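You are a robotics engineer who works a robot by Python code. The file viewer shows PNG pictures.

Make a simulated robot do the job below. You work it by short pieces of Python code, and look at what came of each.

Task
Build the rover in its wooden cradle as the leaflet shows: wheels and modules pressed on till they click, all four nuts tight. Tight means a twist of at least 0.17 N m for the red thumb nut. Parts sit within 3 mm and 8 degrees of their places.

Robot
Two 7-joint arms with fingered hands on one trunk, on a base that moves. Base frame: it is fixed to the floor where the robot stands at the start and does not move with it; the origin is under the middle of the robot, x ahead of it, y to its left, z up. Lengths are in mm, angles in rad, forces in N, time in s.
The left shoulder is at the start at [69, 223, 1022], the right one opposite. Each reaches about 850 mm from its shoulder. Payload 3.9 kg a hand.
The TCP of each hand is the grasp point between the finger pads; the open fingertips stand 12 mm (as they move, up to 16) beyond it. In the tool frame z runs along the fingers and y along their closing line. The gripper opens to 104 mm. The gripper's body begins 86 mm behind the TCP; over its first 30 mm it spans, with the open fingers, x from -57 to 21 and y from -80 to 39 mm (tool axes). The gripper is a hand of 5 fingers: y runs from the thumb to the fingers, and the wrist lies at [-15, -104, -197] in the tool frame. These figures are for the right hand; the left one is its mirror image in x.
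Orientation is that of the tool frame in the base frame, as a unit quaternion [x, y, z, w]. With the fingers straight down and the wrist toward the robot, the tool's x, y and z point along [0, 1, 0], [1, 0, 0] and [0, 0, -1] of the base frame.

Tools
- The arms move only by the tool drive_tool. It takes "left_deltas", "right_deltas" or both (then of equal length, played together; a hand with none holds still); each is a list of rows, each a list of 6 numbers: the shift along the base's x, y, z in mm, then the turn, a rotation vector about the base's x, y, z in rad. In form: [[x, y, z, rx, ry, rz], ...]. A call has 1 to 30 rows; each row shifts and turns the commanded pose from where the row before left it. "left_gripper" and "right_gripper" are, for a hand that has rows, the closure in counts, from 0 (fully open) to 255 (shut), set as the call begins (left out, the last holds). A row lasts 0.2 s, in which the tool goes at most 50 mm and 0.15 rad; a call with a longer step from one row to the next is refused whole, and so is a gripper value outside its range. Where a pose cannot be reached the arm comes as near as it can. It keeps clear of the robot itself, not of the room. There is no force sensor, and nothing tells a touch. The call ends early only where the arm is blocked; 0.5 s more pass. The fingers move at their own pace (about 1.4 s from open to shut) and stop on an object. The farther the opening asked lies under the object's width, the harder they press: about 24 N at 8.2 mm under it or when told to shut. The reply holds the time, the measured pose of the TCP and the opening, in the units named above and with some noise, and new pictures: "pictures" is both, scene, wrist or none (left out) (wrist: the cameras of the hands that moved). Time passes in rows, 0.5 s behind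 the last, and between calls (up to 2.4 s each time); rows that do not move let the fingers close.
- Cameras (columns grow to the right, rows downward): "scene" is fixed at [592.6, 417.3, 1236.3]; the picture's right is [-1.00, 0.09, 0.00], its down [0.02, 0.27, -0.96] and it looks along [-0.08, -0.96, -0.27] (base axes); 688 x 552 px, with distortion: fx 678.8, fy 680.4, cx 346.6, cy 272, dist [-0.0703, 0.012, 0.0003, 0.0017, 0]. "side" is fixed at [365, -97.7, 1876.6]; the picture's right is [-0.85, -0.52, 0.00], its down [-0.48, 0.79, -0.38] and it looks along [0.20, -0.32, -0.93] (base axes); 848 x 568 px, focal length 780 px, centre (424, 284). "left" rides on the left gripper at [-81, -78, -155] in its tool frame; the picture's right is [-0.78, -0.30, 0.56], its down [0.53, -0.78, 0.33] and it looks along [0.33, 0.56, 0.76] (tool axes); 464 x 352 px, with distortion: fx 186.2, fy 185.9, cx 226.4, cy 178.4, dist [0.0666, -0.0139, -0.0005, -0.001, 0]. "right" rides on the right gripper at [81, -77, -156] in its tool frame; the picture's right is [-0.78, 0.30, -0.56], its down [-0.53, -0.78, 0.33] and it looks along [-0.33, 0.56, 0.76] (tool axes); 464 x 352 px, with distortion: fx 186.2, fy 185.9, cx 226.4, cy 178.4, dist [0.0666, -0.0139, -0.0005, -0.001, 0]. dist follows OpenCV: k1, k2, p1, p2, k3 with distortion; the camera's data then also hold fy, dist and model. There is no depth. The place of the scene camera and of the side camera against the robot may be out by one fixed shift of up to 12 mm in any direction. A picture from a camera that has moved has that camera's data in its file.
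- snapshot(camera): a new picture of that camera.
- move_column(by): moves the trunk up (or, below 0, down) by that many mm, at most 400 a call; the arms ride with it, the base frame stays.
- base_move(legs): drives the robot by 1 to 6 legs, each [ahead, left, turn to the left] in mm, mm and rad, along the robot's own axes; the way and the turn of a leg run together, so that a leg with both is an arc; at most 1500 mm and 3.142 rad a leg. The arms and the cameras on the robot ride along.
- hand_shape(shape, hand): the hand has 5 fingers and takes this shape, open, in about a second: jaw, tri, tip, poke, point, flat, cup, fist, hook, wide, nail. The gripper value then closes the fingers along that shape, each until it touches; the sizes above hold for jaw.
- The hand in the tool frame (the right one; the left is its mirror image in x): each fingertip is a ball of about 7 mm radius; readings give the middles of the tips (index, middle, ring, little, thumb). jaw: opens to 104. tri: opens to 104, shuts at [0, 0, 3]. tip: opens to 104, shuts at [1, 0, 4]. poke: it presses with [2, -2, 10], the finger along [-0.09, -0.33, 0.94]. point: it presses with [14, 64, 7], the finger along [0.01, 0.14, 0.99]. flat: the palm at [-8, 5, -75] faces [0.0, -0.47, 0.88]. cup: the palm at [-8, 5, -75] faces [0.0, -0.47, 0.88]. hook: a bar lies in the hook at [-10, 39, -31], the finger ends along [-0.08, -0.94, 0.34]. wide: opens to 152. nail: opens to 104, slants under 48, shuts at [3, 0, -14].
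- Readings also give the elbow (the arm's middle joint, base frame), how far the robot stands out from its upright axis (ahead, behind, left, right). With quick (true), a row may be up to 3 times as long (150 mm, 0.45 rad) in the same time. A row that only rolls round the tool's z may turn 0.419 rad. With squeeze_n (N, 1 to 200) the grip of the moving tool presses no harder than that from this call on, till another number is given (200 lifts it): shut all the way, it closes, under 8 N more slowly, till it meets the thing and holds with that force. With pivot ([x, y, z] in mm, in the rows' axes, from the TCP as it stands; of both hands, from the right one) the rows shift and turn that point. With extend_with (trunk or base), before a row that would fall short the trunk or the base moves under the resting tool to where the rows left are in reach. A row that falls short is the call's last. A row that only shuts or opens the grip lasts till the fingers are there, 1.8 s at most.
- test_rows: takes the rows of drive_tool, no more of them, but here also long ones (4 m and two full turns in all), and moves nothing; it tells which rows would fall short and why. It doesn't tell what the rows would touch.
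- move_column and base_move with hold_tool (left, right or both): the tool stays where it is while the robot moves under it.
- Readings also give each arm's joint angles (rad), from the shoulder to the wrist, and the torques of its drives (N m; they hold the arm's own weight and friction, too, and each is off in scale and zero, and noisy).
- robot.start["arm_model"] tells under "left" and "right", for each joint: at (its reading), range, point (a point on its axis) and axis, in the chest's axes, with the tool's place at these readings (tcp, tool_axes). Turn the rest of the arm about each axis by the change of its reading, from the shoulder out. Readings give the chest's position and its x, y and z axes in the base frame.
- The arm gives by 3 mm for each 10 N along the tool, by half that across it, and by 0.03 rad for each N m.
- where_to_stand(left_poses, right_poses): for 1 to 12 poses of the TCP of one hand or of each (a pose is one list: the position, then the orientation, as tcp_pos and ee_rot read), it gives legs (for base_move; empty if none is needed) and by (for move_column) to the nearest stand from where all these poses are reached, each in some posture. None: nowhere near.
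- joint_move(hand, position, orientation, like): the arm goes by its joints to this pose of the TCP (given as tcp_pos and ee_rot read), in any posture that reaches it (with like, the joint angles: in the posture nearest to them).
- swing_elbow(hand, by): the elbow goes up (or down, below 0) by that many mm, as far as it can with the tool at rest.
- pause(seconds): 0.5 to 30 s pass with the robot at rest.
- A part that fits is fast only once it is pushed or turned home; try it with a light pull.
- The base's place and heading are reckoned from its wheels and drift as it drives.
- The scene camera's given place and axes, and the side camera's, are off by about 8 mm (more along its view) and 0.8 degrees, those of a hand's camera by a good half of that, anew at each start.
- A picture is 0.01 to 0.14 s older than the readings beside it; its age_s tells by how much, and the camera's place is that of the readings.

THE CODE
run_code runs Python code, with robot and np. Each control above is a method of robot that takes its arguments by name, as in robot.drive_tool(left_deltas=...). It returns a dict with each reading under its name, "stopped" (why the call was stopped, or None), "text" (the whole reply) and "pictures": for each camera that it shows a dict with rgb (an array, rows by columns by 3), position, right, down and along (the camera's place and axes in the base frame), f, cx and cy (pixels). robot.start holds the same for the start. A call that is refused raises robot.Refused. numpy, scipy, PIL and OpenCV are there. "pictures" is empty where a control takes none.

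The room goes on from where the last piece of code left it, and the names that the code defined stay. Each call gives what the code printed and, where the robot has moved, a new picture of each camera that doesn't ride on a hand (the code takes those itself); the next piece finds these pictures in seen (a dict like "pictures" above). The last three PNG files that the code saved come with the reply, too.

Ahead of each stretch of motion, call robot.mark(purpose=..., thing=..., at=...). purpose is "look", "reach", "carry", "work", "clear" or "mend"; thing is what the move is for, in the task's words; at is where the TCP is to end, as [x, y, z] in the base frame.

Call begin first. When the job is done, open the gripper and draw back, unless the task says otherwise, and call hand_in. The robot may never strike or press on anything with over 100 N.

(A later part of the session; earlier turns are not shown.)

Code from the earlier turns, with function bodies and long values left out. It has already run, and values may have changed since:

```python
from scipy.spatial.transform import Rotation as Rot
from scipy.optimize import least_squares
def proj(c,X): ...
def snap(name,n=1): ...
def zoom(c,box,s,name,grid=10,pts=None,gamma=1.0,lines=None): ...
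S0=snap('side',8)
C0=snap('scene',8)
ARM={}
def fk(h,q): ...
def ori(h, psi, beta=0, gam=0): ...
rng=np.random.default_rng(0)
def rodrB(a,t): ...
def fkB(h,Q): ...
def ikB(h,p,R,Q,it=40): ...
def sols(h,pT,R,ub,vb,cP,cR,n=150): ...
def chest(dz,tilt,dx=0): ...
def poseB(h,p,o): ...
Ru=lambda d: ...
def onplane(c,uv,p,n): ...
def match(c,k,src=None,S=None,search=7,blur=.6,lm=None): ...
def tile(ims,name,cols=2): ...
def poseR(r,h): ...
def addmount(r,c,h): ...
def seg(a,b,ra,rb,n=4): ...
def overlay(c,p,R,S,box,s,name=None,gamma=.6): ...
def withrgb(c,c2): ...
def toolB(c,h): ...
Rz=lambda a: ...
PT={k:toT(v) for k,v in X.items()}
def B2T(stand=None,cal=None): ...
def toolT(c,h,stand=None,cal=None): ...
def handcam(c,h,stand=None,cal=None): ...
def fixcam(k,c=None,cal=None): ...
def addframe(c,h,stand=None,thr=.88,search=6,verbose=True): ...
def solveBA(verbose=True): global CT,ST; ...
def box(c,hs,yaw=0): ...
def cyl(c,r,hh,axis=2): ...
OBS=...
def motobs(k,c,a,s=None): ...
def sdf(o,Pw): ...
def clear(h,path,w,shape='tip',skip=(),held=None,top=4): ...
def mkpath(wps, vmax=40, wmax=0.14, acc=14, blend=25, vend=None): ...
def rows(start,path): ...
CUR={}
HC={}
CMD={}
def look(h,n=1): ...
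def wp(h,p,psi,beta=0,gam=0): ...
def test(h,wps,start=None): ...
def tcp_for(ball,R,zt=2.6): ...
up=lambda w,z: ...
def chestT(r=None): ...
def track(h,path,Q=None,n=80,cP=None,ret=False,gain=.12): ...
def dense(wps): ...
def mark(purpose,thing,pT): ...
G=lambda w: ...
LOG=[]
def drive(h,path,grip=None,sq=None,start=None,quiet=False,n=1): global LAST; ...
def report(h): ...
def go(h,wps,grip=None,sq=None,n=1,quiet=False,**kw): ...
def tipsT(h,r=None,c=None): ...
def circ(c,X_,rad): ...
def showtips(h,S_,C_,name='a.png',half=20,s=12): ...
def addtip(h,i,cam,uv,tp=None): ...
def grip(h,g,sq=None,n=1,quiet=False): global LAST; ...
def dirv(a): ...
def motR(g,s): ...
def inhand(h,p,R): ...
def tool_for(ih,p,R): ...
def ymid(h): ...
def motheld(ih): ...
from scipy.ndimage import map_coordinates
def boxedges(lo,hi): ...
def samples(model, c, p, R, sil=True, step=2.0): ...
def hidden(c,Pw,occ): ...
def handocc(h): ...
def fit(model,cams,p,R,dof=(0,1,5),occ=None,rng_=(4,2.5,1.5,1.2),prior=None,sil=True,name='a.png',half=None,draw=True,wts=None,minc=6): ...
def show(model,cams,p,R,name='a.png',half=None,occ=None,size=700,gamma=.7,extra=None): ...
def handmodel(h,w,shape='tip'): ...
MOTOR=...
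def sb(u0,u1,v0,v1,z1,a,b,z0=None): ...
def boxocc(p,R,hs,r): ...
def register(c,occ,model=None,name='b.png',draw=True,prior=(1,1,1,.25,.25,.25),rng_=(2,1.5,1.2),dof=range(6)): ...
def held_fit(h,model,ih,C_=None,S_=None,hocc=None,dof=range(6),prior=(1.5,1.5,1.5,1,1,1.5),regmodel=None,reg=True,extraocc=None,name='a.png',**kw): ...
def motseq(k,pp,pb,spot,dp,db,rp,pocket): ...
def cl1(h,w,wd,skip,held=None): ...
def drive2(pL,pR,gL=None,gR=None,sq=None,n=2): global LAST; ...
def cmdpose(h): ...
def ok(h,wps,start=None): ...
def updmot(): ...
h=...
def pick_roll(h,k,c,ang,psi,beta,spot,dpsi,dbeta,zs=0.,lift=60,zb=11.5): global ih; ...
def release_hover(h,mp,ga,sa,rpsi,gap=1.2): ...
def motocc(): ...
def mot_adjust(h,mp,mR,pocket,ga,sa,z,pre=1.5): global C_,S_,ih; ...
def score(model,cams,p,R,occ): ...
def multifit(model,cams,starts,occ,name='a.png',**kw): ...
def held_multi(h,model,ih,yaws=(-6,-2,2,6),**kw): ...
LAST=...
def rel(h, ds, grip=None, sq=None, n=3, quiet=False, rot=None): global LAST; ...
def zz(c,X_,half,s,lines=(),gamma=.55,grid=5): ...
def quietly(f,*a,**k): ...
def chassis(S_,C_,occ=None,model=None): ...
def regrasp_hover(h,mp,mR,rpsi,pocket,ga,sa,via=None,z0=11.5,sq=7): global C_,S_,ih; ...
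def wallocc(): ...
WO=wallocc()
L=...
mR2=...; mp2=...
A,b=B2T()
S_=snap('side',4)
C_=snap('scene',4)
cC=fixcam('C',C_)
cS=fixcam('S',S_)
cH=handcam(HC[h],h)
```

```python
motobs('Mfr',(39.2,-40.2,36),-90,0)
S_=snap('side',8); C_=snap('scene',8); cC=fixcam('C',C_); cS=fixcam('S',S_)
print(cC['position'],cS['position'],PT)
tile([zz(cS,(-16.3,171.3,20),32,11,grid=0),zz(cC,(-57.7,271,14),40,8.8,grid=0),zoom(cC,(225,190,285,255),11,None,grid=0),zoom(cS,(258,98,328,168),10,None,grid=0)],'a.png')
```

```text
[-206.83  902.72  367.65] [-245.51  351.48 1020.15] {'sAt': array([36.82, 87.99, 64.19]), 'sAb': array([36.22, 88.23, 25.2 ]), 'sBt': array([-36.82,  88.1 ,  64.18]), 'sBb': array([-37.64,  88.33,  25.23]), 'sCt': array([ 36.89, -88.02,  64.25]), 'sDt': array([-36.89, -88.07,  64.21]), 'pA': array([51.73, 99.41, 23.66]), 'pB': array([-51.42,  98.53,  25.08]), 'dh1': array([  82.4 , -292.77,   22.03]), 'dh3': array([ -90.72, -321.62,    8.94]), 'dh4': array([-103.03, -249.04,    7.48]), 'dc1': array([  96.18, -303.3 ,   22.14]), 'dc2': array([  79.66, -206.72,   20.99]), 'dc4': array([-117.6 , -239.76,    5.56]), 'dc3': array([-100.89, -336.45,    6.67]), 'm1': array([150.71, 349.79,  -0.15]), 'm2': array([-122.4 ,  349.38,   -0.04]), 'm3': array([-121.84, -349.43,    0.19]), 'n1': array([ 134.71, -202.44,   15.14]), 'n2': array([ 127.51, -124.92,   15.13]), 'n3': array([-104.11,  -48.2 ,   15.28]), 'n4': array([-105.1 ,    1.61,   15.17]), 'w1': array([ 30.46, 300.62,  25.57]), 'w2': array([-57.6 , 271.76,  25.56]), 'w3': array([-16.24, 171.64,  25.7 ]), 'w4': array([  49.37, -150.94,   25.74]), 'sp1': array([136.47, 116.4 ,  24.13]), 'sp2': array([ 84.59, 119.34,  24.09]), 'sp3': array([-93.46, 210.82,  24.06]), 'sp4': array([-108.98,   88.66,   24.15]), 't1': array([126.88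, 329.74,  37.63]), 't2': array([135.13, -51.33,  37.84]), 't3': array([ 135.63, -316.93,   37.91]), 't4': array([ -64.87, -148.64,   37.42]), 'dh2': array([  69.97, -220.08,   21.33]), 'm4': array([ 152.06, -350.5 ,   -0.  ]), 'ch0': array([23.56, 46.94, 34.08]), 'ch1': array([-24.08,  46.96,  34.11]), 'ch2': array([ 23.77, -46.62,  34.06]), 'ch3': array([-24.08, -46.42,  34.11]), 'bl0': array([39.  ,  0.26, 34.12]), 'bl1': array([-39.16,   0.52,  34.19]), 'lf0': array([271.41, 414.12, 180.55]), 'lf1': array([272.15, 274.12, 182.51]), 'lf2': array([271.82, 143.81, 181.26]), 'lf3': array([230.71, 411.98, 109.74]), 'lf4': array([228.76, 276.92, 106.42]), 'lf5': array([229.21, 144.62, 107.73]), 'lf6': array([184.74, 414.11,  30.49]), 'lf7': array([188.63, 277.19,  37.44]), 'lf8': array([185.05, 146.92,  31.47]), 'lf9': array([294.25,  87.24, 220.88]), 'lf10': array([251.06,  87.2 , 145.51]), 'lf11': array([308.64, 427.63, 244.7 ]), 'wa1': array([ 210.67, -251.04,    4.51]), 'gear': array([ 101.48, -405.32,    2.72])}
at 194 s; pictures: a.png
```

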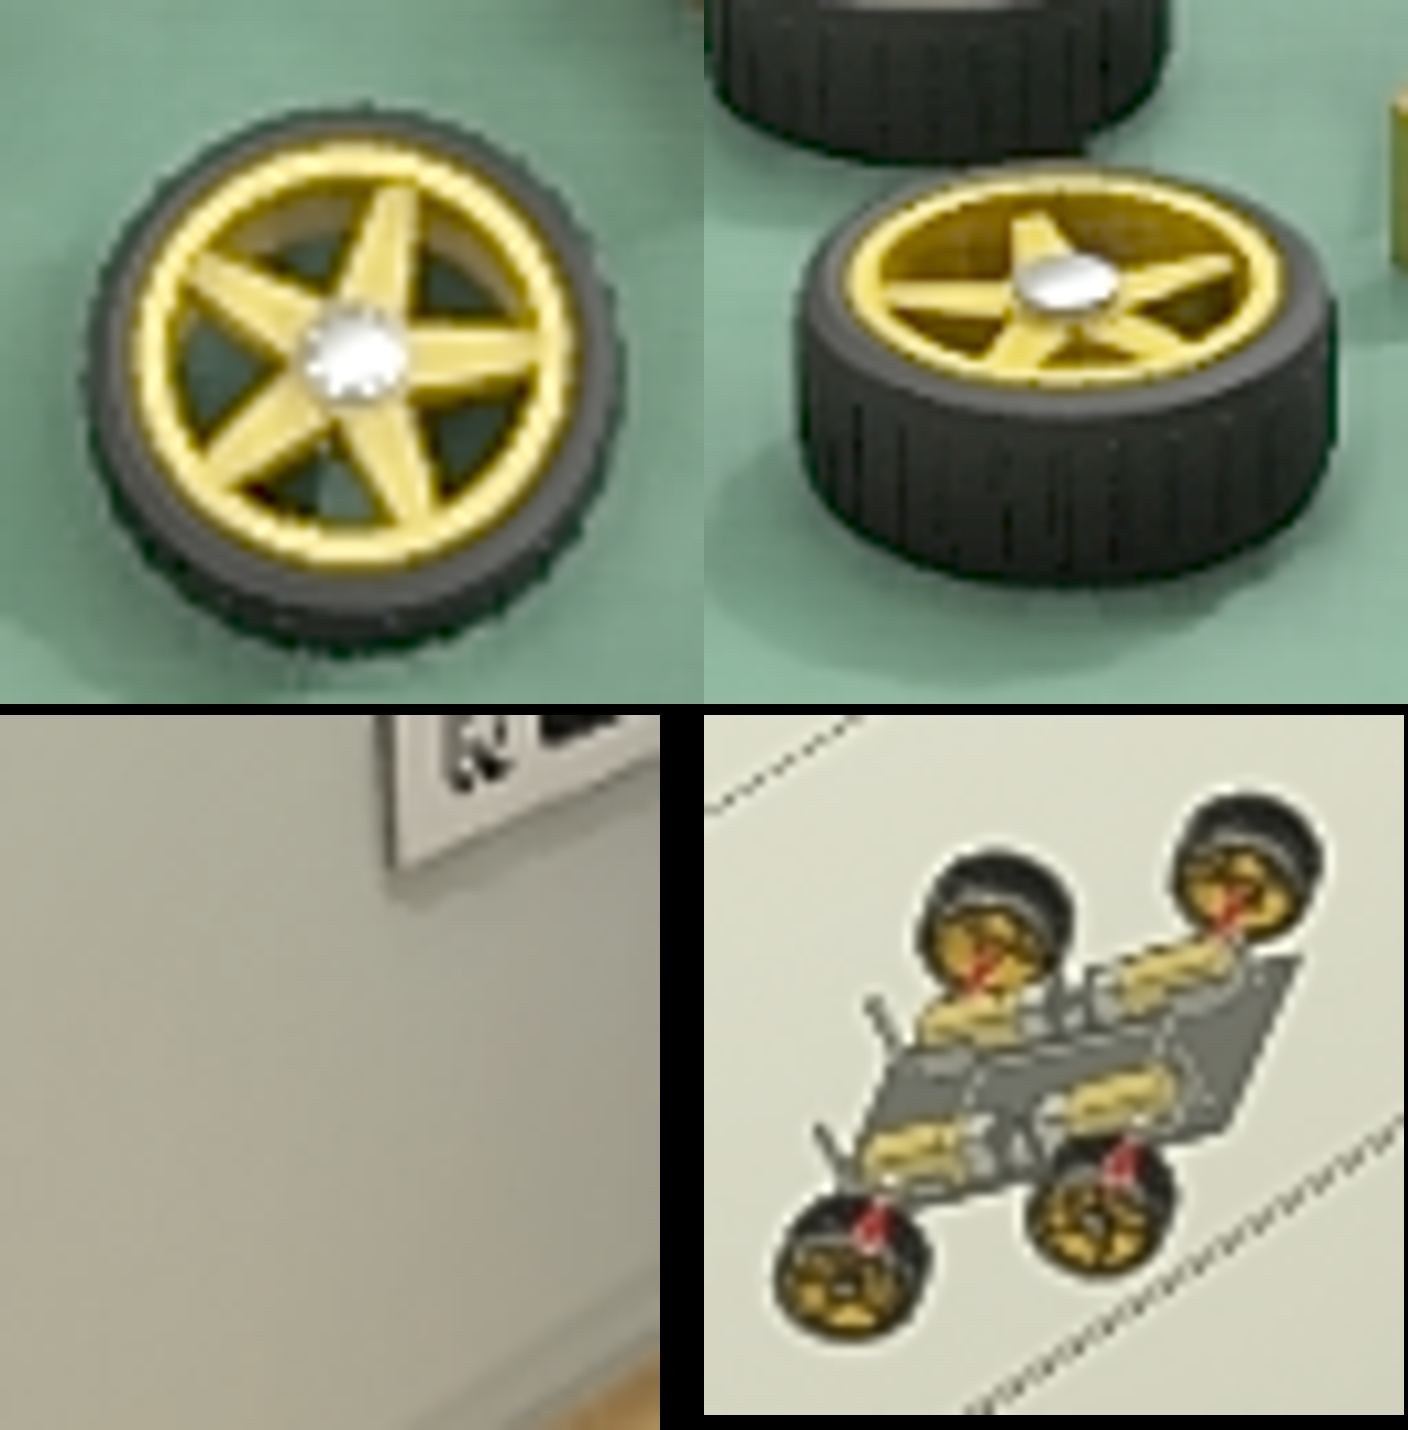

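```python
def edgepts(c,model,p,R,sr=2.,minc=6,sil=True):
    pts,tan=samples(model,c,p,R,sil,1.5); Pw=p+pts@R.T
    uv=proj(c,Pw); t=proj(c,Pw+.1*tan@R.T)-uv; t/=np.linalg.norm(t,axis=1)[:,None]+1e-9; n=np.c_[-t[:,1],t[:,0]]
    s=np.arange(-sr-.5,sr+.51,.25); im=c['rgb'].astype(float); I=0
    for o_ in (-.7,0,.7):
        Q=uv[:,None]+n[:,None]*s[None,:,None]+t[:,None]*o_
        I=I+np.stack([map_coordinates(im[:,:,j],[Q[...,1],Q[...,0]],order=1,mode='nearest') for j in range(3)],2)/3
    g=np.linalg.norm(I[:,4:]-I[:,:-4],axis=2); sm=s[2:-2]; j=g.argmax(1); gm=g[np.arange(len(g)),j]
    wv=np.maximum(g-.6*gm[:,None],0)*(np.abs(sm[None]-sm[j][:,None])<1.3); off=(wv*sm).sum(1)/(wv.sum(1)+1e-9)
    k=(gm>minc)&(j>0)&(j<len(sm)-1); return pts[k],uv[k]+n[k]*off[k,None],n[k]
def fitcircle(cams,c0,r,sr=1.5,minc=15,fixz=False):
    x=np.r_[c0,r]
    for it in range(3):
        D=[edgepts(c,[('c',(0,0,0),(0,0,1),x[3],0,0)],x[:3],np.eye(3),sr,minc) for c in cams]; r0=x[3]
        f=lambda y:np.concatenate([((proj(c,y[:3]+d[0]*y[3]/r0)-d[1])*d[2]).sum(1) for c,d in zip(cams,D) if len(d[0])]+[[(y[2]-c0[2])*(100 if fixz else 0.01)]])
        s=least_squares(f,x,loss='cauchy',f_scale=.3); x=s.x
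    return x.round(2),[len(d[0]) for d in D],np.median(np.abs(s.fun)).round(2)
for k in ('w1','w2','w3'):
    print(k,'rim',fitcircle([cS,cC],np.r_[PT[k][:2],26],26.5),'cap',fitcircle([cS,cC],np.r_[PT[k][:2],25.6],6.5,1.2),'in',fitcircle([cS,cC],np.r_[PT[k][:2],26],22.3,1.2))
print('w4',fitcircle([fixcam('S',S0),fixcam('C',C0)],np.r_[PT['w4'][:2],26],26.5))
WHEEL=[('c',(0,0,0),(0,0,1),32.7,-10.5,10.5),('c',(0,0,0),(0,0,1),26.3,13,13),('c',(0,0,0),(0,0,1),6.5,12.7,12.7)]
show(WHEEL,[cS,cC],np.r_[PT['w2'][:2],13],np.eye(3))
```

```text
w1 rim (array([ 30.53, 300.8 ,  26.13,  25.75]), [107, 93], np.float64(0.07)) cap (array([ 30.83, 300.69,  25.73,   6.19]), [16, 21], np.float64(0.17)) in (array([ 30.59, 300.85,  26.15,  22.55]), [94, 85], np.float64(0.11))
w2 rim (array([-57.6 , 271.84,  26.27,  25.77]), [107, 87], np.float64(0.08)) cap (array([-57.22, 271.45,  25.56,   6.2 ]), [18, 23], np.float64(0.24)) in (array([-57.57, 271.87,  26.14,  22.55]), [94, 85], np.float64(0.1))
w3 rim (array([-15.89, 171.72,  26.31,  25.77]), [107, 93], np.float64(0.07)) cap (array([-15.41, 171.1 ,  25.61,   6.23]), [22, 24], np.float64(0.14)) in (array([-15.86, 171.73,  26.25,  22.53]), [94, 78], np.float64(0.11))
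w4 (array([  50.02, -151.  ,   26.77,   25.86]), [107, 91], np.float64(0.1))
at 194 s; pictures: a.png
```

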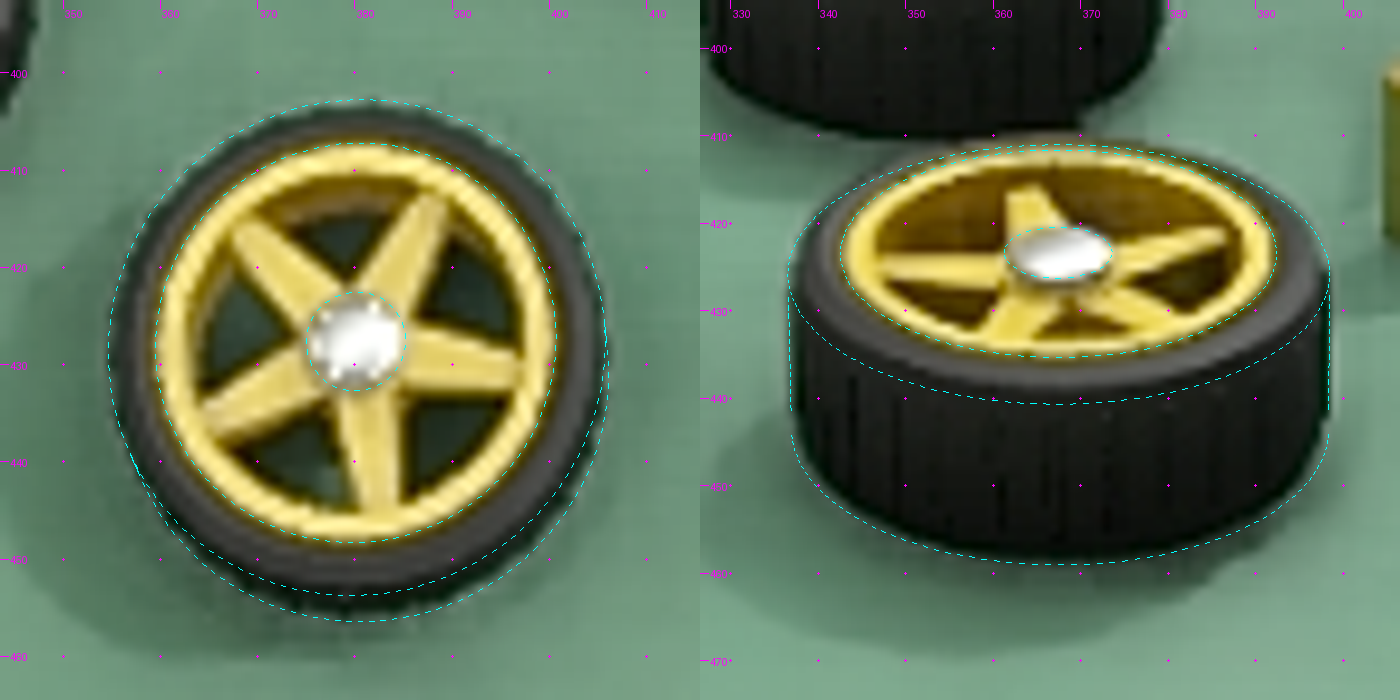

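```python
WP={'w1':(30.5,300.8),'w2':(-57.6,271.85),'w3':(-15.9,171.7),'w4':(49.9,-151.0)}
st=robot.start; print(st['chest position'],st['chest axes'],st['trunk travel left (down, up)'],st['robot x, y, heading'])
print(chestT(), LAST['robot x, y, heading'], A@np.array([65,-359.4,0])+b)
for h_ in ARM: print(h_,ARM[h_]['rng'].T.round(2)); print(ARM[h_]['pt'].round(0))
print({k:o for k,o in OBS.items() if k in('leaflet','wall','drv','tray','son','bat','deck','w4','n3','sp2')})
print(st['text'][:2500])
```

```text
[31.1, -1.0, 1028.7] [[0.9785, 0.0004, -0.2063], [0.0, 1.0, 0.0018], [0.2063, -0.0017, 0.9785]] [-150.0, 241.0] [0.5, -0.1, 0.0]
(array([-462.89,    6.22,  327.3 ]), array([[ 1.  , -0.01,  0.03],
       [ 0.01,  1.  ,  0.  ],
       [-0.03, -0.  ,  1.  ]])) [65.0, -359.4, -0.333] [-438.72    7.45 -858.6 ]
left [[-1.15 -0.4  -2.57  0.03 -2.86 -2.01 -3.  ]
 [ 2.97  2.57  2.57  2.51  2.86  2.01  3.  ]]
[[ 39. 155.   0.]
 [ 39. 225.   0.]
 [110. 245.  65.]
 [273. 273. 225.]
 [250. 185. 262.]
 [174.  -1. 308.]
 [215.  -1. 272.]]
right [[-1.15 -0.4  -2.57  0.03 -2.86 -2.01 -3.  ]
 [ 2.97  2.57  2.57  2.51  2.86  2.01  3.  ]]
[[  39. -152.    1.]
 [  39. -221.    1.]
 [   7. -305.   41.]
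 [ -58. -496.  152.]
 [ -12. -472.  236.]
 [  94. -387.  390.]
 [ 136. -387.  354.]]
{'wall': ('b', array([420.,   0., 200.]), array([ 100., 1300.,  600.]), array([[1., 0., 0.],
       [0., 1., 0.],
       [0., 0., 1.]])), 'leaflet': ('b', array([240., 276., 124.]), array([153., 210.,   2.]), array([[ 0.5 , -0.  , -0.87],
       [ 0.  ,  1.  , -0.  ],
       [ 0.87,  0.  ,  0.5 ]])), 'tray': ('b', array([ 240., -110.,   12.]), array([55., 68., 22.]), array([[ 0.99,  0.1 ,  0.  ],
       [-0.1 ,  0.99, -0.  ],
       [-0.  ,  0.  ,  1.  ]])), 'bat': ('b', array([100. , 184. ,   8.5]), array([22.5, 45. ,  8.5]), array([[ 0.99, -0.16,  0.  ],
       [ 0.16,  0.99,  0.  ],
       [ 0.  ,  0.  ,  1.  ]])), 'drv': ('b', array([112.,  71.,  12.]), array([22., 22., 12.]), array([[ 1.  , -0.05,  0.  ],
       [ 0.05,  1.  ,  0.  ],
       [ 0.  ,  0.  ,  1.  ]])), 'son': ('b', array([-97., 163.,  14.]), array([11., 24., 14.]), array([[1., 0., 0.],
       [0., 1., 0.],
       [0., 0., 1.]])), 'deck': ('b', array([ -10.49, -271.78,   12.02]), array([100. ,  49.5,   1.5]), array([[ 0.98, -0.17, -0.08],
       [ 0.16,  0.99, -0.01],
       [ 0.08,  0.  ,  1.  ]])), 'sp2': ('c', array([ 84.3 , 118.97,  12.  ]), 7.5, 12.3, 2), 'n3': ('c', array([-103.8 ,  -47.91,    7.5 ]), 12.5, 8, 2), 'w4': ('c', array([  49.49, -150.47,   13.  ]), 33, 13, 2)}
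time_s: 0.0
left_tcp_pos: [369.3, -20.7, 1097.4]
left_ee_rot: [0.707, 0.707, -0.001, -0.001]
left_width: 103.6
left_shape: jaw
left_fingertips: [[-5.9, 58.0, 3.3], [11.2, 58.9, 3.7], [27.9, 60.3, -0.4], [43.2, 56.6, -19.3], [-0.2, -59.0, 1.9]]
left_joint angles: [2.311, 0.202, -1.122, 1.878, -1.55, 2.009, -1.484]
left_joint torques: [10.73, 0.73, 6.47, -3.26, -0.79, 0.11, -0.18]
left_elbow: [343.4, 271.3, 1193.4]
right_tcp_pos: [308.5, -375.9, 1192.4]
right_ee_rot: [0.707, 0.707, 0.001, -0.001]
right_width: 103.7
right_shape: jaw
right_fingertips: [[5.4, 58.5, 2.9], [-11.6, 59.2, 3.8], [-27.8, 59.0, 0.3], [-42.8, 57.0, -18.7], [-0.3, -59.5, 2.2]]
right_joint angles: [0.672, 2.117, 0.468, 1.787, 2.152, -1.674, 0.428]
right_joint torques: [0.41, 9.68, 3.78, -3.97, -0.36, 0.54, -0.07]
right_elbow: [3.7, -496.7, 1188.8]
trunk travel left (down, up): [-150.0, 241.0]
robot x, y, heading: [0.5, -0.1, 0.0]
stands out: [445.0, 433.0, 335.0, 578.0]
chest position: [31.1, -1.0, 1028.7]
chest axes: [[0.9785, 0.0004, -0.2063], [0.0, 1.0, 0.0018], [0.2063, -0.0017, 0.9785]]
at 194 s; pictures: none, as the robot has not moved
```

```python
def chz(dz,du=0,dv=0):
    t=dz/150; fw=31-55*t+18*t*(1-t); pit=.208-.175*t+.02*t*(1-t)
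    return np.array([-438.7+fw+du,6+dv,170+154*t]),Rot.from_euler('y',pit).as_matrix()
def marg(h,w,cP,n=60,full=False):
    cp,cR=cP; lo,hi=ARM[h]['rng'].T; s=1 if h=='left' else -1
    Q,e,ps=ikB(h,cR.T@(w[0]-cp),cR.T@w[1],lo+(hi-lo)*rng.uniform(.05,.95,(n,7)),30)
    el=ps[:,3]@cR.T+cp; k=(e<1.5)&(s*ps[:,3,1]>150)&((el[:,2]>100)|(el[:,0]<-200))
    if not k.any(): return -round(float(e.min())) if not full else None
    m=np.minimum(Q-lo,hi-Q).min(1)[k]; i=m.argmax()
    return round(float(m[i]),2) if not full else (round(float(m[i]),2),Q[k][i].round(2),el[k][i].round(0))
def wplace(h,side,vv,psi,a,rho,cam=1,du=0):
    # side +1 far, -1 near; a: tilt at the pick; cam +1: camera side down at the pick
    R=Ru(rho)@ori(h,psi,-cam*(90-a)); c=np.array([side*(70+du),vv,36.]); return tcp_for(c,R,3.3)
for nm,h_,side,vv,psi,cam in (('FR r','right',1,-62,90,1),('FL r','right',1,62,90,1),('FL l','left',1,62,-90,1),('FR l','left',1,-62,-90,1)):
    for a_ in (45,55,65):
        for rho in (0,15,30):
            w=wplace(h_,side,vv,psi,a_,rho*(1 if h_=='right' else -1),cam,12)
            print(nm,a_,rho,[marg(h_,w,chz(dz)) for dz in (-50,0,50,100,150)],clear(h_,[w],62,'tip',skip=('w4',),top=3))
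```

```text
FR r 45 0 [0.24, 0.21, 0.17, -13, -34] [(20.6, 'cradleA', 'tip', 0), (23.1, 'chassis', 'tip', 0), (26.3, 'Mfr', 'tip', 0)]
FR r 45 15 [0.22, 0.2, 0.16, -15, -40] [(19.1, 'mat', 'tip', 0), (23.0, 'chassis', 'tip', 0), (25.0, 'n2', 'fin', 0)]
FR r 45 30 [0.26, 0.22, 0.04, -21, -48] [(9.9, 'mat', 'tip', 0), (13.9, 'tray', 'wrist', 0), (16.8, 'n2', 'fin', 0)]
FR r 55 0 [0.41, 0.34, 0.31, 0.35, -15] [(20.6, 'cradleA', 'tip', 0), (23.1, 'chassis', 'tip', 0), (26.3, 'Mfr', 'tip', 0)]
FR r 55 15 [0.4, 0.33, 0.45, 0.31, -20] [(19.2, 'mat', 'tip', 0), (22.9, 'chassis', 'tip', 0), (25.3, 'cradleA', 'tip', 0)]
FR r 55 30 [0.46, 0.45, 0.36, 0.17, -26] [(10.0, 'mat', 'tip', 0), (18.0, 'table', 'tip', 0), (19.9, 'n2', 'fin', 0)]
FR r 65 0 [0.56, 0.53, 0.61, 0.61, 0.53] [(20.6, 'cradleA', 'tip', 0), (23.0, 'chassis', 'tip', 0), (26.3, 'Mfr', 'tip', 0)]
FR r 65 15 [0.55, 0.61, 0.65, 0.61, 0.44] [(19.3, 'mat', 'tip', 0), (22.7, 'chassis', 'tip', 0), (25.3, 'cradleA', 'tip', 0)]
FR r 65 30 [0.65, 0.62, 0.63, 0.55, 0.09] [(10.0, 'mat', 'tip', 0), (18.0, 'table', 'tip', 0), (22.7, 'chassis', 'tip', 0)]
FL r 45 0 [0.25, 0.2, -10, -29, -57] [(8.2, 'leaflet', 'palm', 0), (9.1, 'drv', 'tip', 0), (9.5, 'sp2', 'tip', 0)]
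FL r 45 15 [0.36, 0.31, -7, -27, -53] [(10.9, 'leaflet', 'palm', 0), (16.9, 'drv', 'tip', 0), (18.1, 'sp2', 'tip', 0)]
FL r 45 30 [0.4, 0.32, -9, -28, -54] [(9.9, 'mat', 'tip', 0), (11.5, 'tray', 'wrist', 0), (12.7, 'leaflet', 'palm', 0)]
FL r 55 0 [0.37, 0.45, 0.38, -7, -34] [(9.1, 'drv', 'tip', 0), (9.5, 'sp2', 'tip', 0), (20.6, 'cradleA', 'tip', 0)]
FL r 55 15 [0.57, 0.55, 0.48, -3, -32] [(16.9, 'drv', 'tip', 0), (18.1, 'sp2', 'tip', 0), (19.2, 'mat', 'tip', 0)]
FL r 55 30 [0.63, 0.59, 0.52, -6, -36] [(10.0, 'mat', 'tip', 0), (13.4, 'drv', 'tip', 0), (18.0, 'table', 'tip', 0)]
FL r 65 0 [0.54, 0.52, 0.52, 0.43, -5] [(9.1, 'drv', 'tip', 0), (9.5, 'sp2', 'tip', 0), (20.5, 'cradleA', 'tip', 0)]
FL r 65 15 [0.67, 0.67, 0.62, 0.53, -2] [(16.9, 'drv', 'tip', 0), (18.1, 'sp2', 'tip', 0), (19.3, 'mat', 'tip', 0)]
FL r 65 30 [0.78, 0.74, 0.69, 0.57, -8] [(10.0, 'mat', 'tip', 0), (13.5, 'drv', 'tip', 0), (18.0, 'table', 'tip', 0)]
FL l 45 0 [0.25, 0.2, 0.2, -14, -36] [(-27.5, 'leaflet', 'wrist', 0), (8.7, 'drv', 'tip', 0), (9.2, 'sp2', 'tip', 0)]
FL l 45 15 [0.29, 0.27, 0.18, -16, -44] [(-43.2, 'leaflet', 'wrist', 0), (2.2, 'drv', 'tip', 0), (5.3, 'sp2', 'tip', 0)]
FL l 45 30 [0.29, 0.24, 0.06, -20, -49] [(-46.2, 'leaflet', 'wrist', 0), (-1.3, 'drv', 'tip', 0), (3.8, 'sp2', 'tip', 0)]
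FL l 55 0 [0.39, 0.45, 0.46, 0.37, -15] [(6.4, 'leaflet', 'wrist', 0), (8.8, 'drv', 'tip', 0), (9.3, 'sp2', 'tip', 0)]
FL l 55 15 [0.48, 0.49, 0.41, 0.32, -21] [(-9.7, 'leaflet', 'wrist', 0), (2.3, 'drv', 'tip', 0), (5.3, 'sp2', 'tip', 0)]
FL l 55 30 [0.49, 0.45, 0.41, 0.21, -26] [(-30.0, 'leaflet', 'wrist', 0), (-0.6, 'drv', 'tip', 0), (2.5, 'sp2', 'tip', 0)]
FL l 65 0 [0.56, 0.61, 0.64, 0.6, 0.51] [(8.9, 'drv', 'tip', 0), (9.4, 'sp2', 'tip', 0), (20.6, 'cradleA', 'tip', 0)]
FL l 65 15 [0.65, 0.58, 0.53, 0.59, 0.45] [(2.5, 'drv', 'tip', 0), (5.3, 'sp2', 'tip', 0), (19.3, 'mat', 'tip', 0)]
FL l 65 30 [0.67, 0.68, 0.63, 0.57, 0.09] [(-0.2, 'drv', 'tip', 0), (1.6, 'sp2', 'tip', 0), (3.6, 'leaflet', 'wrist', 0)]
FR l 45 0 [0.2, -1, -13, -34, -60] [(-17.7, 'leaflet', 'wrist', 0), (20.6, 'cradleA', 'tip', 0), (23.1, 'chassis', 'tip', 0)]
FR l 45 15 [0.35, 0.3, -10, -30, -56] [(-43.2, 'leaflet', 'wrist', 0), (19.1, 'mat', 'tip', 0), (19.8, 'cradleA', 'tip', 0)]
FR l 45 30 [0.4, 0.32, -10, -31, -60] [(-46.2, 'leaflet', 'wrist', 0), (9.9, 'mat', 'tip', 0), (17.9, 'table', 'tip', 0)]
FR l 55 0 [0.37, 0.4, 0.32, -10, -36] [(11.2, 'leaflet', 'wrist', 0), (20.6, 'cradleA', 'tip', 0), (23.1, 'chassis', 'tip', 0)]
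FR l 55 15 [0.53, 0.52, 0.44, -6, -33] [(-9.7, 'leaflet', 'wrist', 0), (19.2, 'mat', 'tip', 0), (19.7, 'cradleA', 'tip', 0)]
FR l 55 30 [0.63, 0.57, 0.49, -9, -35] [(-30.0, 'leaflet', 'wrist', 0), (10.0, 'mat', 'tip', 0), (18.0, 'table', 'tip', 0)]
FR l 65 0 [0.48, 0.51, 0.47, 0.38, -10] [(20.5, 'cradleA', 'tip', 0), (23.0, 'chassis', 'tip', 0), (26.0, 'Mfr', 'tip', 0)]
FR l 65 15 [0.65, 0.62, 0.58, 0.49, -5] [(19.3, 'mat', 'tip', 0), (19.6, 'cradleA', 'tip', 0), (22.7, 'chassis', 'tip', 0)]
FR l 65 30 [0.74, 0.71, 0.65, 0.54, -11] [(3.6, 'leaflet', 'wrist', 0), (10.0, 'mat', 'tip', 0), (18.0, 'table', 'tip', 0)]
at 194 s; pictures: none, as the robot has not moved
```

```python
for nm,h_,side,vv,psi,cam in (('NR r cam-dn','right',-1,-62,90,-1),('NL r cam-dn','right',-1,62,90,-1),('NR r shake','right',-1,-62,-90,1),('NL r shake','right',-1,62,-90,1),('NL l cam-dn','left',-1,62,-90,-1),('NR l cam-dn','left',-1,-62,-90,-1)):
    for a_ in ((25,35,45) if cam<0 else (30,45,60)):
        for rho in ((-15,0,15) if cam<0 else (15,30)):
            w=wplace(h_,side,vv,psi,a_,rho*(1 if h_=='right' else -1),cam,12)
            print(nm,a_,rho,[marg(h_,w,chz(dz)) for dz in (50,100,150,200)],clear(h_,[w],62,'tip',skip=('w4',),top=2))
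```

```text
NR r cam-dn 25 -15 [-120, -58, 0.05, 0.24] [(11.3, 'n4', 'fin', 0), (12.7, 'n3', 'tip', 0)]
NR r cam-dn 25 0 [-134, -51, 0.08, 0.28] [(20.6, 'cradleA', 'tip', 0), (20.6, 'n4', 'fin', 0)]
NR r cam-dn 25 15 [-105, -20, 0.15, 0.36] [(18.9, 'mat', 'tip', 0), (23.1, 'chassis', 'tip', 0)]
NR r cam-dn 35 -15 [-84, -46, 0.04, 0.23] [(13.4, 'n4', 'fin', 0), (14.1, 'n3', 'tip', 0)]
NR r cam-dn 35 0 [-107, -51, 0.06, 0.25] [(20.6, 'cradleA', 'tip', 0), (21.5, 'n3', 'tip', 0)]
NR r cam-dn 35 15 [-98, -29, 0.12, 0.32] [(19.0, 'mat', 'tip', 0), (23.1, 'chassis', 'tip', 0)]
NR r cam-dn 45 -15 [-40, -21, 0.08, 0.25] [(14.7, 'n3', 'tip', 0), (15.4, 'n4', 'tip', 0)]
NR r cam-dn 45 0 [-61, -32, 0.07, 0.26] [(20.6, 'cradleA', 'tip', 0), (21.5, 'n3', 'tip', 0)]
NR r cam-dn 45 15 [-68, -19, 0.12, 0.32] [(19.1, 'mat', 'tip', 0), (23.0, 'chassis', 'tip', 0)]
NL r cam-dn 25 -15 [0.04, 0.13, 0.27, 0.44] [(2.7, 'sp4', 'fin', 0), (19.2, 'mat', 'tip', 0)]
NL r cam-dn 25 0 [-7, 0.1, 0.25, 0.44] [(11.7, 'sp4', 'fin', 0), (19.7, 'n4', 'tip', 0)]
NL r cam-dn 25 15 [-11, 0.11, 0.28, 0.48] [(11.1, 'n4', 'tip', 0), (18.9, 'mat', 'tip', 0)]
NL r cam-dn 35 -15 [0.08, 0.16, 0.28, 0.43] [(6.3, 'sp4', 'fin', 0), (19.2, 'mat', 'tip', 0)]
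NL r cam-dn 35 0 [-3, 0.09, 0.23, 0.41] [(14.4, 'sp4', 'tip', 0), (20.6, 'n4', 'tip', 0)]
NL r cam-dn 35 15 [-21, 0.08, 0.24, 0.44] [(12.8, 'n4', 'tip', 0), (19.0, 'mat', 'tip', 0)]
NL r cam-dn 45 -15 [0.14, 0.2, 0.31, 0.46] [(9.2, 'sp4', 'fin', 0), (19.2, 'mat', 'tip', 0)]
NL r cam-dn 45 0 [0.03, 0.12, 0.25, 0.41] [(16.3, 'sp4', 'tip', 0), (20.6, 'cradleA', 'tip', 0)]
NL r cam-dn 45 15 [-11, 0.09, 0.24, 0.42] [(13.9, 'n4', 'tip', 0), (19.1, 'mat', 'tip', 0)]
NR r shake 30 15 [0.07, 0.17, 0.29, 0.29] [(19.2, 'mat', 'tip', 0), (21.8, 'n3', 'curl', 0)]
NR r shake 30 30 [0.02, 0.11, 0.24, 0.36] [(10.0, 'mat', 'tip', 0), (18.0, 'table', 'tip', 0)]
NR r shake 45 15 [0.0, 0.14, 0.26, 0.28] [(19.2, 'mat', 'tip', 0), (23.0, 'chassis', 'tip', 0)]
NR r shake 45 30 [-2, 0.07, 0.18, 0.34] [(10.0, 'mat', 'tip', 0), (18.0, 'table', 'tip', 0)]
NR r shake 60 15 [0.17, 0.23, 0.33, 0.39] [(19.2, 'mat', 'tip', 0), (23.0, 'chassis', 'tip', 0)]
NR r shake 60 30 [0.05, 0.1, 0.21, 0.36] [(10.0, 'mat', 'tip', 0), (18.0, 'table', 'tip', 0)]
NL r shake 30 15 [-4, 0, 0, 0] [(13.1, 'n4', 'tip', 0), (19.2, 'mat', 'tip', 0)]
NL r shake 30 30 [0, 0, 0, 0.09] [(5.0, 'n4', 'fin', 0), (10.0, 'mat', 'tip', 0)]
NL r shake 45 15 [0, 0, 0, 0.02] [(14.8, 'n4', 'tip', 0), (19.2, 'mat', 'tip', 0)]
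NL r shake 45 30 [0.0, 0.14, 0.1, 0.28] [(7.3, 'n4', 'fin', 0), (10.0, 'mat', 'tip', 0)]
NL r shake 60 15 [0.18, 0.2, 0.2, 0.24] [(15.8, 'n4', 'tip', 0), (19.2, 'mat', 'tip', 0)]
NL r shake 60 30 [0.33, 0.39, 0.38, 0.43] [(9.9, 'n4', 'fin', 0), (10.0, 'mat', 'tip', 0)]
NL l cam-dn 25 -15 [-99, -47, 0.06, 0.25] [(9.4, 'n4', 'fin', 0), (19.2, 'mat', 'tip', 0)]
NL l cam-dn 25 0 [-126, -43, 0.09, 0.29] [(12.7, 'sp4', 'tip', 0), (19.2, 'n4', 'tip', 0)]
NL l cam-dn 25 15 [-101, -17, 0.15, 0.37] [(4.6, 'sp4', 'fin', 0), (18.9, 'mat', 'tip', 0)]
NL l cam-dn 35 -15 [-71, -36, 0.06, 0.24] [(11.8, 'n4', 'fin', 0), (19.2, 'mat', 'tip', 0)]
NL l cam-dn 35 0 [-101, -45, 0.07, 0.26] [(14.7, 'sp4', 'tip', 0), (20.6, 'cradleA', 'tip', 0)]
NL l cam-dn 35 15 [-98, -27, 0.12, 0.33] [(7.3, 'sp4', 'tip', 0), (19.0, 'mat', 'tip', 0)]
NL l cam-dn 45 -15 [-32, -12, 0.1, 0.26] [(13.5, 'n4', 'tip', 0), (19.2, 'mat', 'tip', 0)]
NL l cam-dn 45 0 [-57, -27, 0.08, 0.27] [(16.2, 'sp4', 'tip', 0), (20.6, 'cradleA', 'tip', 0)]
NL l cam-dn 45 15 [-68, -18, 0.12, 0.32] [(10.1, 'sp4', 'tip', 0), (19.1, 'mat', 'tip', 0)]
NR l cam-dn 25 -15 [0.08, 0.17, 0.3, 0.47] [(19.2, 'mat', 'tip', 0), (23.0, 'chassis', 'tip', 0)]
NR l cam-dn 25 0 [0.02, 0.13, 0.28, 0.46] [(20.7, 'cradleA', 'tip', 0), (20.8, 'n3', 'tip', 0)]
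NR l cam-dn 25 15 [0.01, 0.14, 0.31, 0.51] [(12.8, 'n3', 'tip', 0), (12.9, 'n4', 'tip', 0)]
NR l cam-dn 35 -15 [0.12, 0.2, 0.31, 0.47] [(19.2, 'mat', 'tip', 0), (23.0, 'chassis', 'tip', 0)]
NR l cam-dn 35 0 [0.03, 0.13, 0.26, 0.44] [(20.7, 'cradleA', 'tip', 0), (21.0, 'n3', 'tip', 0)]
NR l cam-dn 35 15 [-4, 0.11, 0.27, 0.46] [(14.0, 'n3', 'tip', 0), (14.9, 'n4', 'tip', 0)]
NR l cam-dn 45 -15 [0.19, 0.25, 0.35, 0.5] [(19.2, 'mat', 'tip', 0), (23.0, 'chassis', 'tip', 0)]
NR l cam-dn 45 0 [0.07, 0.15, 0.28, 0.44] [(20.6, 'cradleA', 'tip', 0), (21.1, 'n3', 'tip', 0)]
NR l cam-dn 45 15 [0.01, 0.11, 0.26, 0.45] [(14.1, 'n3', 'tip', 0), (16.0, 'n4', 'tip', 0)]
at 194 s; pictures: none, as the robot has not moved
```

```python
def wpick(h,k,psi,beta,z0=13.5): return tcp_for((*WP[k],z0),ori(h,psi,beta),3.3)
for h_,k in (('right','w4'),('right','w3'),('right','w2'),('right','w1'),('left','w3'),('left','w2'),('left','w1')):
    for beta in (65,58,-35,-45):
        o=[]
        for psi in range(-180,180,10):
            w=wpick(h_,k,psi,beta); c=[x for x in clear(h_,[w],76,'tip',skip=(k,),top=5) if not (x[1] in('mat','table') and x[2]=='tip')][0]
            if c[0]>2:
                m=marg(h_,w,chz(150),30)
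                if m>0.1: o.append('%d:%.2f/%d%s'%(psi,m,c[0],c[1]))
        print(h_,k,beta,' '.join(o))
```

```text
right w4 65 
right w4 58 -180:0.13/3bar1
right w4 -35 -20:0.48/3bar1 -10:0.55/5deck 0:0.64/5deck 10:0.74/5deck 20:0.86/7deck 30:0.94/7bar1 40:0.94/9bar1 50:0.66/10bar1 60:0.63/11bar1 70:0.60/6bar1
right w4 -45 70:0.41/2bar1
right w3 65 
right w3 58 70:0.32/4son 80:0.43/7son 90:0.52/8son 100:0.60/6son 110:0.67/2son
right w3 -35 50:0.58/4studA 60:0.43/11cradleB 70:0.44/10cradleB 80:0.32/11cradleB
right w3 -45 60:0.51/4studA 70:0.38/8cradleB
right w2 65 
right w2 58 100:0.29/3sp3 110:0.37/4sp3 120:0.41/5sp3 130:0.45/9sp4
right w2 -35 0:0.16/2w3 10:0.33/3w3 20:0.36/6w3 30:0.38/5w1 40:0.37/7w1 50:0.31/7w1 60:0.28/2w1
right w2 -45 40:0.36/4w3 50:0.35/5w1
right w1 65 
right w1 58 
right w1 -35 
right w1 -45 0:0.25/4w2 10:0.27/6w2 20:0.27/7w2
left w3 65 
left w3 58 -180:0.31/8w2 -170:0.57/8w2 -160:0.75/10son -150:0.86/6son -140:0.82/3son -110:0.46/2son -100:0.36/5son -90:0.28/6son -80:0.23/9son -70:0.20/4son 170:0.21/6w2
left w3 -35 -120:0.20/5cradleB -110:0.38/12cradleB -100:0.36/11cradleB -90:0.49/12cradleB -80:0.60/14cradleB -70:0.65/16cradleB -60:0.54/19cradleB -50:0.85/19w2 -40:0.15/20w2 -30:0.71/23w2 -20:0.60/20son -10:0.50/18son 0:0.40/15w2 10:0.32/9w2 20:0.26/6w2 30:0.22/4w2 50:0.21/2w2 60:0.24/6w2 70:0.29/6son 80:0.27/3son 140:0.26/3son 150:0.17/6studB
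left w3 -45 -110:0.14/10chassis -100:0.21/11cradleB -90:0.42/12cradleB -80:0.42/13bat -70:0.58/10bat -60:0.63/10bat -50:0.61/12bat -40:0.84/15bat -30:0.83/18w1 -20:0.70/13w1 -10:0.58/11w1 0:0.47/6w2 10:0.37/2w2
left w2 65 -120:0.63/11sp3 -110:0.51/10sp3 -100:0.40/7sp3 -90:0.30/3sp3 -40:0.14/2son -30:0.19/3son -20:0.26/3w3
left w2 58 -170:0.41/5w1 -160:0.59/6w1 -150:0.51/9w1 -140:0.85/13w1 -130:0.73/13sp3 -120:0.61/11sp3 -110:0.49/10sp3 -100:0.38/7sp3 -90:0.28/4sp3 -30:0.15/11w3 -20:0.21/8w3 -10:0.30/7w3 0:0.39/3sp4
left w2 -35 -170:0.24/4sp3 -140:0.25/2w3 -130:0.20/3w3 -120:0.34/8w3 -110:0.36/13sp3 -100:0.44/9w1 -90:0.51/3w1 -80:0.55/2w1 -20:0.61/4w1 -10:0.50/9w1 0:0.41/6w1 10:0.31/6w1 20:0.23/7w1 30:0.16/9w1 40:0.11/13w1 80:0.14/10sp3 90:0.20/12sp3 120:0.23/22w3 150:0.26/4sp3 160:0.19/3sp3
left w2 -45 -110:0.25/11w1 -100:0.28/3w1 -10:0.61/6w1 0:0.50/5w1 10:0.39/5w1 20:0.29/7w1 30:0.21/9w1 40:0.14/13w1 80:0.12/8sp3 90:0.18/9sp3 100:0.23/12sp3 110:0.24/16sp3 120:0.14/20sp3 130:0.19/9sp3
left w1 65 
left w1 58 -170:0.12/6kitarm -150:0.52/5w2 -140:0.66/3w2 -80:0.48/6w2 -70:0.40/9w2 -60:0.35/7w2 -50:0.33/4w2 -40:0.34/2w2
left w1 -35 -180:0.13/7w2 -170:0.12/6w2 -160:0.11/8w2 -90:0.13/37bat -80:0.31/34bat -70:0.44/33bat -60:0.41/33bat -50:0.71/35bat -40:0.70/39w2 -30:0.79/31w2 -20:0.99/24w2 -10:0.79/17w2 0:0.74/12w2 10:0.63/8w2 20:0.54/7w2 30:0.46/6w2 40:0.40/6w2 50:0.36/8w2 60:0.35/12w2 70:0.36/17w2 80:0.40/10w2 90:0.34/4w2 100:0.24/2w2 160:0.22/4w2
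left w1 -45 -70:0.18/33bat -60:0.30/20kitarm -50:0.63/9kitarm -40:0.65/12kitarm -30:0.74/31w2 -20:0.84/24w2 -10:0.97/17w2 0:0.83/12w2 10:0.71/8w2 20:0.59/7w2 30:0.49/5w2 40:0.42/4w2 50:0.36/5w2 60:0.33/8w2 70:0.34/11w2 80:0.34/5w2
at 194 s; pictures: none, as the robot has not moved
```

```python
for dz in (200,220):
  for a_ in (30,35):
    for psi in (40,50,60):
        g=wpick('right','w4',psi,-a_,13); pl=wplace('right',-1,-62,90,a_,5,-1,12)
        cl=[x for x in clear('right',[g,up(g,15),up(g,30)],76,'tip',skip=('w4',),top=5) if not (x[1] in('mat','table') and x[2]=='tip')][:2]
        print(dz,a_,psi,cl,track('right',dense([up(g,60),g,up(g,90),up(pl,60),pl]),cP=chz(dz)))
```

```text
200 30 40 [(13.4, 'bar1', 'curl', 0), (17.0, 'deck', 'curl', 0)] margin 0.13 err 0.0 elbowz>=70 q0 [ 0.63  0.06  0.21  1.34 -2.39  1.83  2.68] qend [-0.28  0.34 -0.37  2.23 -2.57  0.68  1.62]
200 30 50 [(14.7, 'bar1', 'curl', 0), (17.8, 'deck', 'tip', 0)] margin 0.13 err 0.0 elbowz>=76 q0 [ 0.71  0.08  0.17  1.19 -2.34  1.88  2.54] qend [-0.25  0.4  -0.42  2.23 -2.63  0.64  1.73]
200 30 60 [(13.4, 'bar1', 'tip', 0), (13.6, 'deck', 'tip', 0)] margin 0.13 err 0.0 elbowz>=128 q0 [ 0.8   0.23 -0.13  1.02  1.1  -1.81 -0.66] qend [ 0.04  0.74 -0.83  2.23  0.02 -0.52 -0.61]
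200 35 40 [(8.8, 'bar1', 'curl', 0), (12.8, 'deck', 'curl', 0)] margin 0.13 err 0.0 elbowz>=72 q0 [ 0.64  0.13  0.15  1.26 -2.25  1.79  2.74] qend [-0.21  0.38 -0.39  2.24 -2.59  0.78  1.76]
200 35 50 [(9.6, 'bar1', 'curl', 0), (15.9, 'deck', 'fin', 0)] margin 0.13 err 0.0 elbowz>=80 q0 [ 0.74  0.1   0.18  1.09 -2.29  1.89  2.56] qend [-0.18  0.46 -0.46  2.24 -2.63  0.73  1.88]
200 35 60 [(11.2, 'bar1', 'curl', 0), (12.5, 'deck', 'tip', 0)] margin 0.13 err 0.0 elbowz>=132 q0 [ 0.84  0.15  0.04  0.9   0.95 -1.9  -0.71] qend [ 0.09  0.75 -0.83  2.24  0.18 -0.59 -0.65]
220 30 40 [(13.4, 'bar1', 'curl', 0), (17.0, 'deck', 'curl', 0)] margin 0.21 err 0.0 elbowz>=136 q0 [ 0.6   0.18  0.03  1.24  0.93 -1.67 -0.43] qend [-0.03  0.68 -0.77  2.14  0.11 -0.46 -0.76]
220 30 50 [(14.7, 'bar1', 'curl', 0), (17.8, 'deck', 'tip', 0)] margin 0.21 err 0.0 elbowz>=150 q0 [ 0.76  0.44 -0.51  1.08  1.44 -1.46 -0.49] qend [ 0.05  0.74 -0.88  2.14 -0.04 -0.45 -0.54]
220 30 60 [(13.4, 'bar1', 'tip', 0), (13.6, 'deck', 'tip', 0)] margin 0.21 err 0.0 elbowz>=138 q0 [ 0.8   0.21 -0.11  0.89  1.05 -1.77 -0.75] qend [-0.02  0.69 -0.78  2.14  0.09 -0.45 -0.73]
220 35 40 [(8.8, 'bar1', 'curl', 0), (12.8, 'deck', 'curl', 0)] margin 0.21 err 0.0 elbowz>=138 q0 [ 0.63  0.12  0.16  1.15  0.86 -1.74 -0.48] qend [ 0.01  0.68 -0.76  2.15  0.27 -0.54 -0.81]
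220 35 50 [(9.6, 'bar1', 'curl', 0), (15.9, 'deck', 'fin', 0)] margin 0.21 err 0.0 elbowz>=139 q0 [ 0.74  0.12  0.13  0.97  0.87 -1.8  -0.64] qend [ 0.02  0.69 -0.77  2.15  0.26 -0.54 -0.8 ]
220 35 60 [(11.2, 'bar1', 'curl', 0), (12.5, 'deck', 'tip', 0)] margin 0.21 err 0.0 elbowz>=145 q0 [ 0.86  0.19 -0.09  0.75  1.05 -1.79 -0.78] qend [ 0.05  0.71 -0.81  2.15  0.22 -0.53 -0.73]
at 194 s; pictures: none, as the robot has not moved
```

```python
mark('clear','motor',CUR[h][0]+[0,0,72])
rel(h,[(0,0,1.5),(0,0,1),(0,0,1)],grip=G(40),quiet=True)
r=robot.move_column(by=70); LAST=r; print(r['stopped'],r['trunk travel left (down, up)']); look(h,2); CMD[h]=CUR[h]; print(CUR[h][0],chestT())
g=wpick(h,'w4',50,-30,13); seq=[up(g,75),up(g,36)]
pa=mkpath([CUR[h]]+seq); print(len(pa),clear(h,pa,78,top=4))
if ok(h,seq+[g]):
    mark('reach','wheel',g[0]); drive(h,pa,grip=G(78),n=4)
S_=snap('side',6); C_=snap('scene',6); cC=fixcam('C',C_); cS=fixcam('S',S_)
CHP=chassis(S_,C_,handocc(h))
MS={}
for k,(u_,v_) in dict(Mfl=(39.3,40.2),Mfr=(39.3,-40.2),Mnl=(-39.3,40.2),Mnr=(-39.3,-40.2)).items():
    MS[k]=fit(MOTOR,[cC,cS],(u_,v_,35.8),motR(dirv(90*np.sign(v_)),dirv(0 if u_>0 else 180)),dof=range(6),occ=np.vstack([handocc(h),WO]),rng_=(2,1.5,1.2,1.2),sil=False,prior=(3,3,3,4,4,5),draw=(k=='Mfr'))
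```

```text
None [-369.0, 23.0]
[ 39.41 -39.46 115.49] (array([-470.71,    6.42,  396.3 ]), array([[ 1.  , -0.01,  0.  ],
       [ 0.01,  1.  ,  0.  ],
       [-0.  , -0.  ,  1.  ]]))
11 [(19.4, 'w4', 'tip', 10), (28.5, 'chassis', 'tip', 10), (36.3, 'deck', 'tip', 10), (39.1, 'bar1', 'tip', 10)]
right t 199.1 at [  50.4 -153.4   52.3] err [-0.74 -1.3   0.43] [ 0.33 -0.04 -0.11] w 76.8 idx [ 0.6 46.5  3.9] th [ -0.3 -47.1   3.3] q [ 0.88  0.68 -0.94  1.24  1.79 -1.17 -0.46]
chassis [-0.42  0.24  0.  ] 0.57 base [-0.27 -0.03  0.  ]
fit [38.54 41.2  35.68] shift [-0.76  1.   -0.12] rot [-0.43 -1.14  0.33] n [143, 197] med 0.55
fit [ 38.75 -39.99  35.59] shift [-0.55  0.21 -0.21] rot [-0.95 -1.48 -0.46] n [160, 200] med 0.56
fit [-39.43  40.09  36.35] shift [-0.13 -0.11  0.55] rot [-0.19 -0.35  1.7 ] n [171, 214] med 0.78
fit [-39.45 -41.68  35.61] shift [-0.15 -1.48 -0.19] rot [-1.34 -0.47  0.11] n [189, 222] med 0.65
at 199 s; pictures: scene, side, a.png
```

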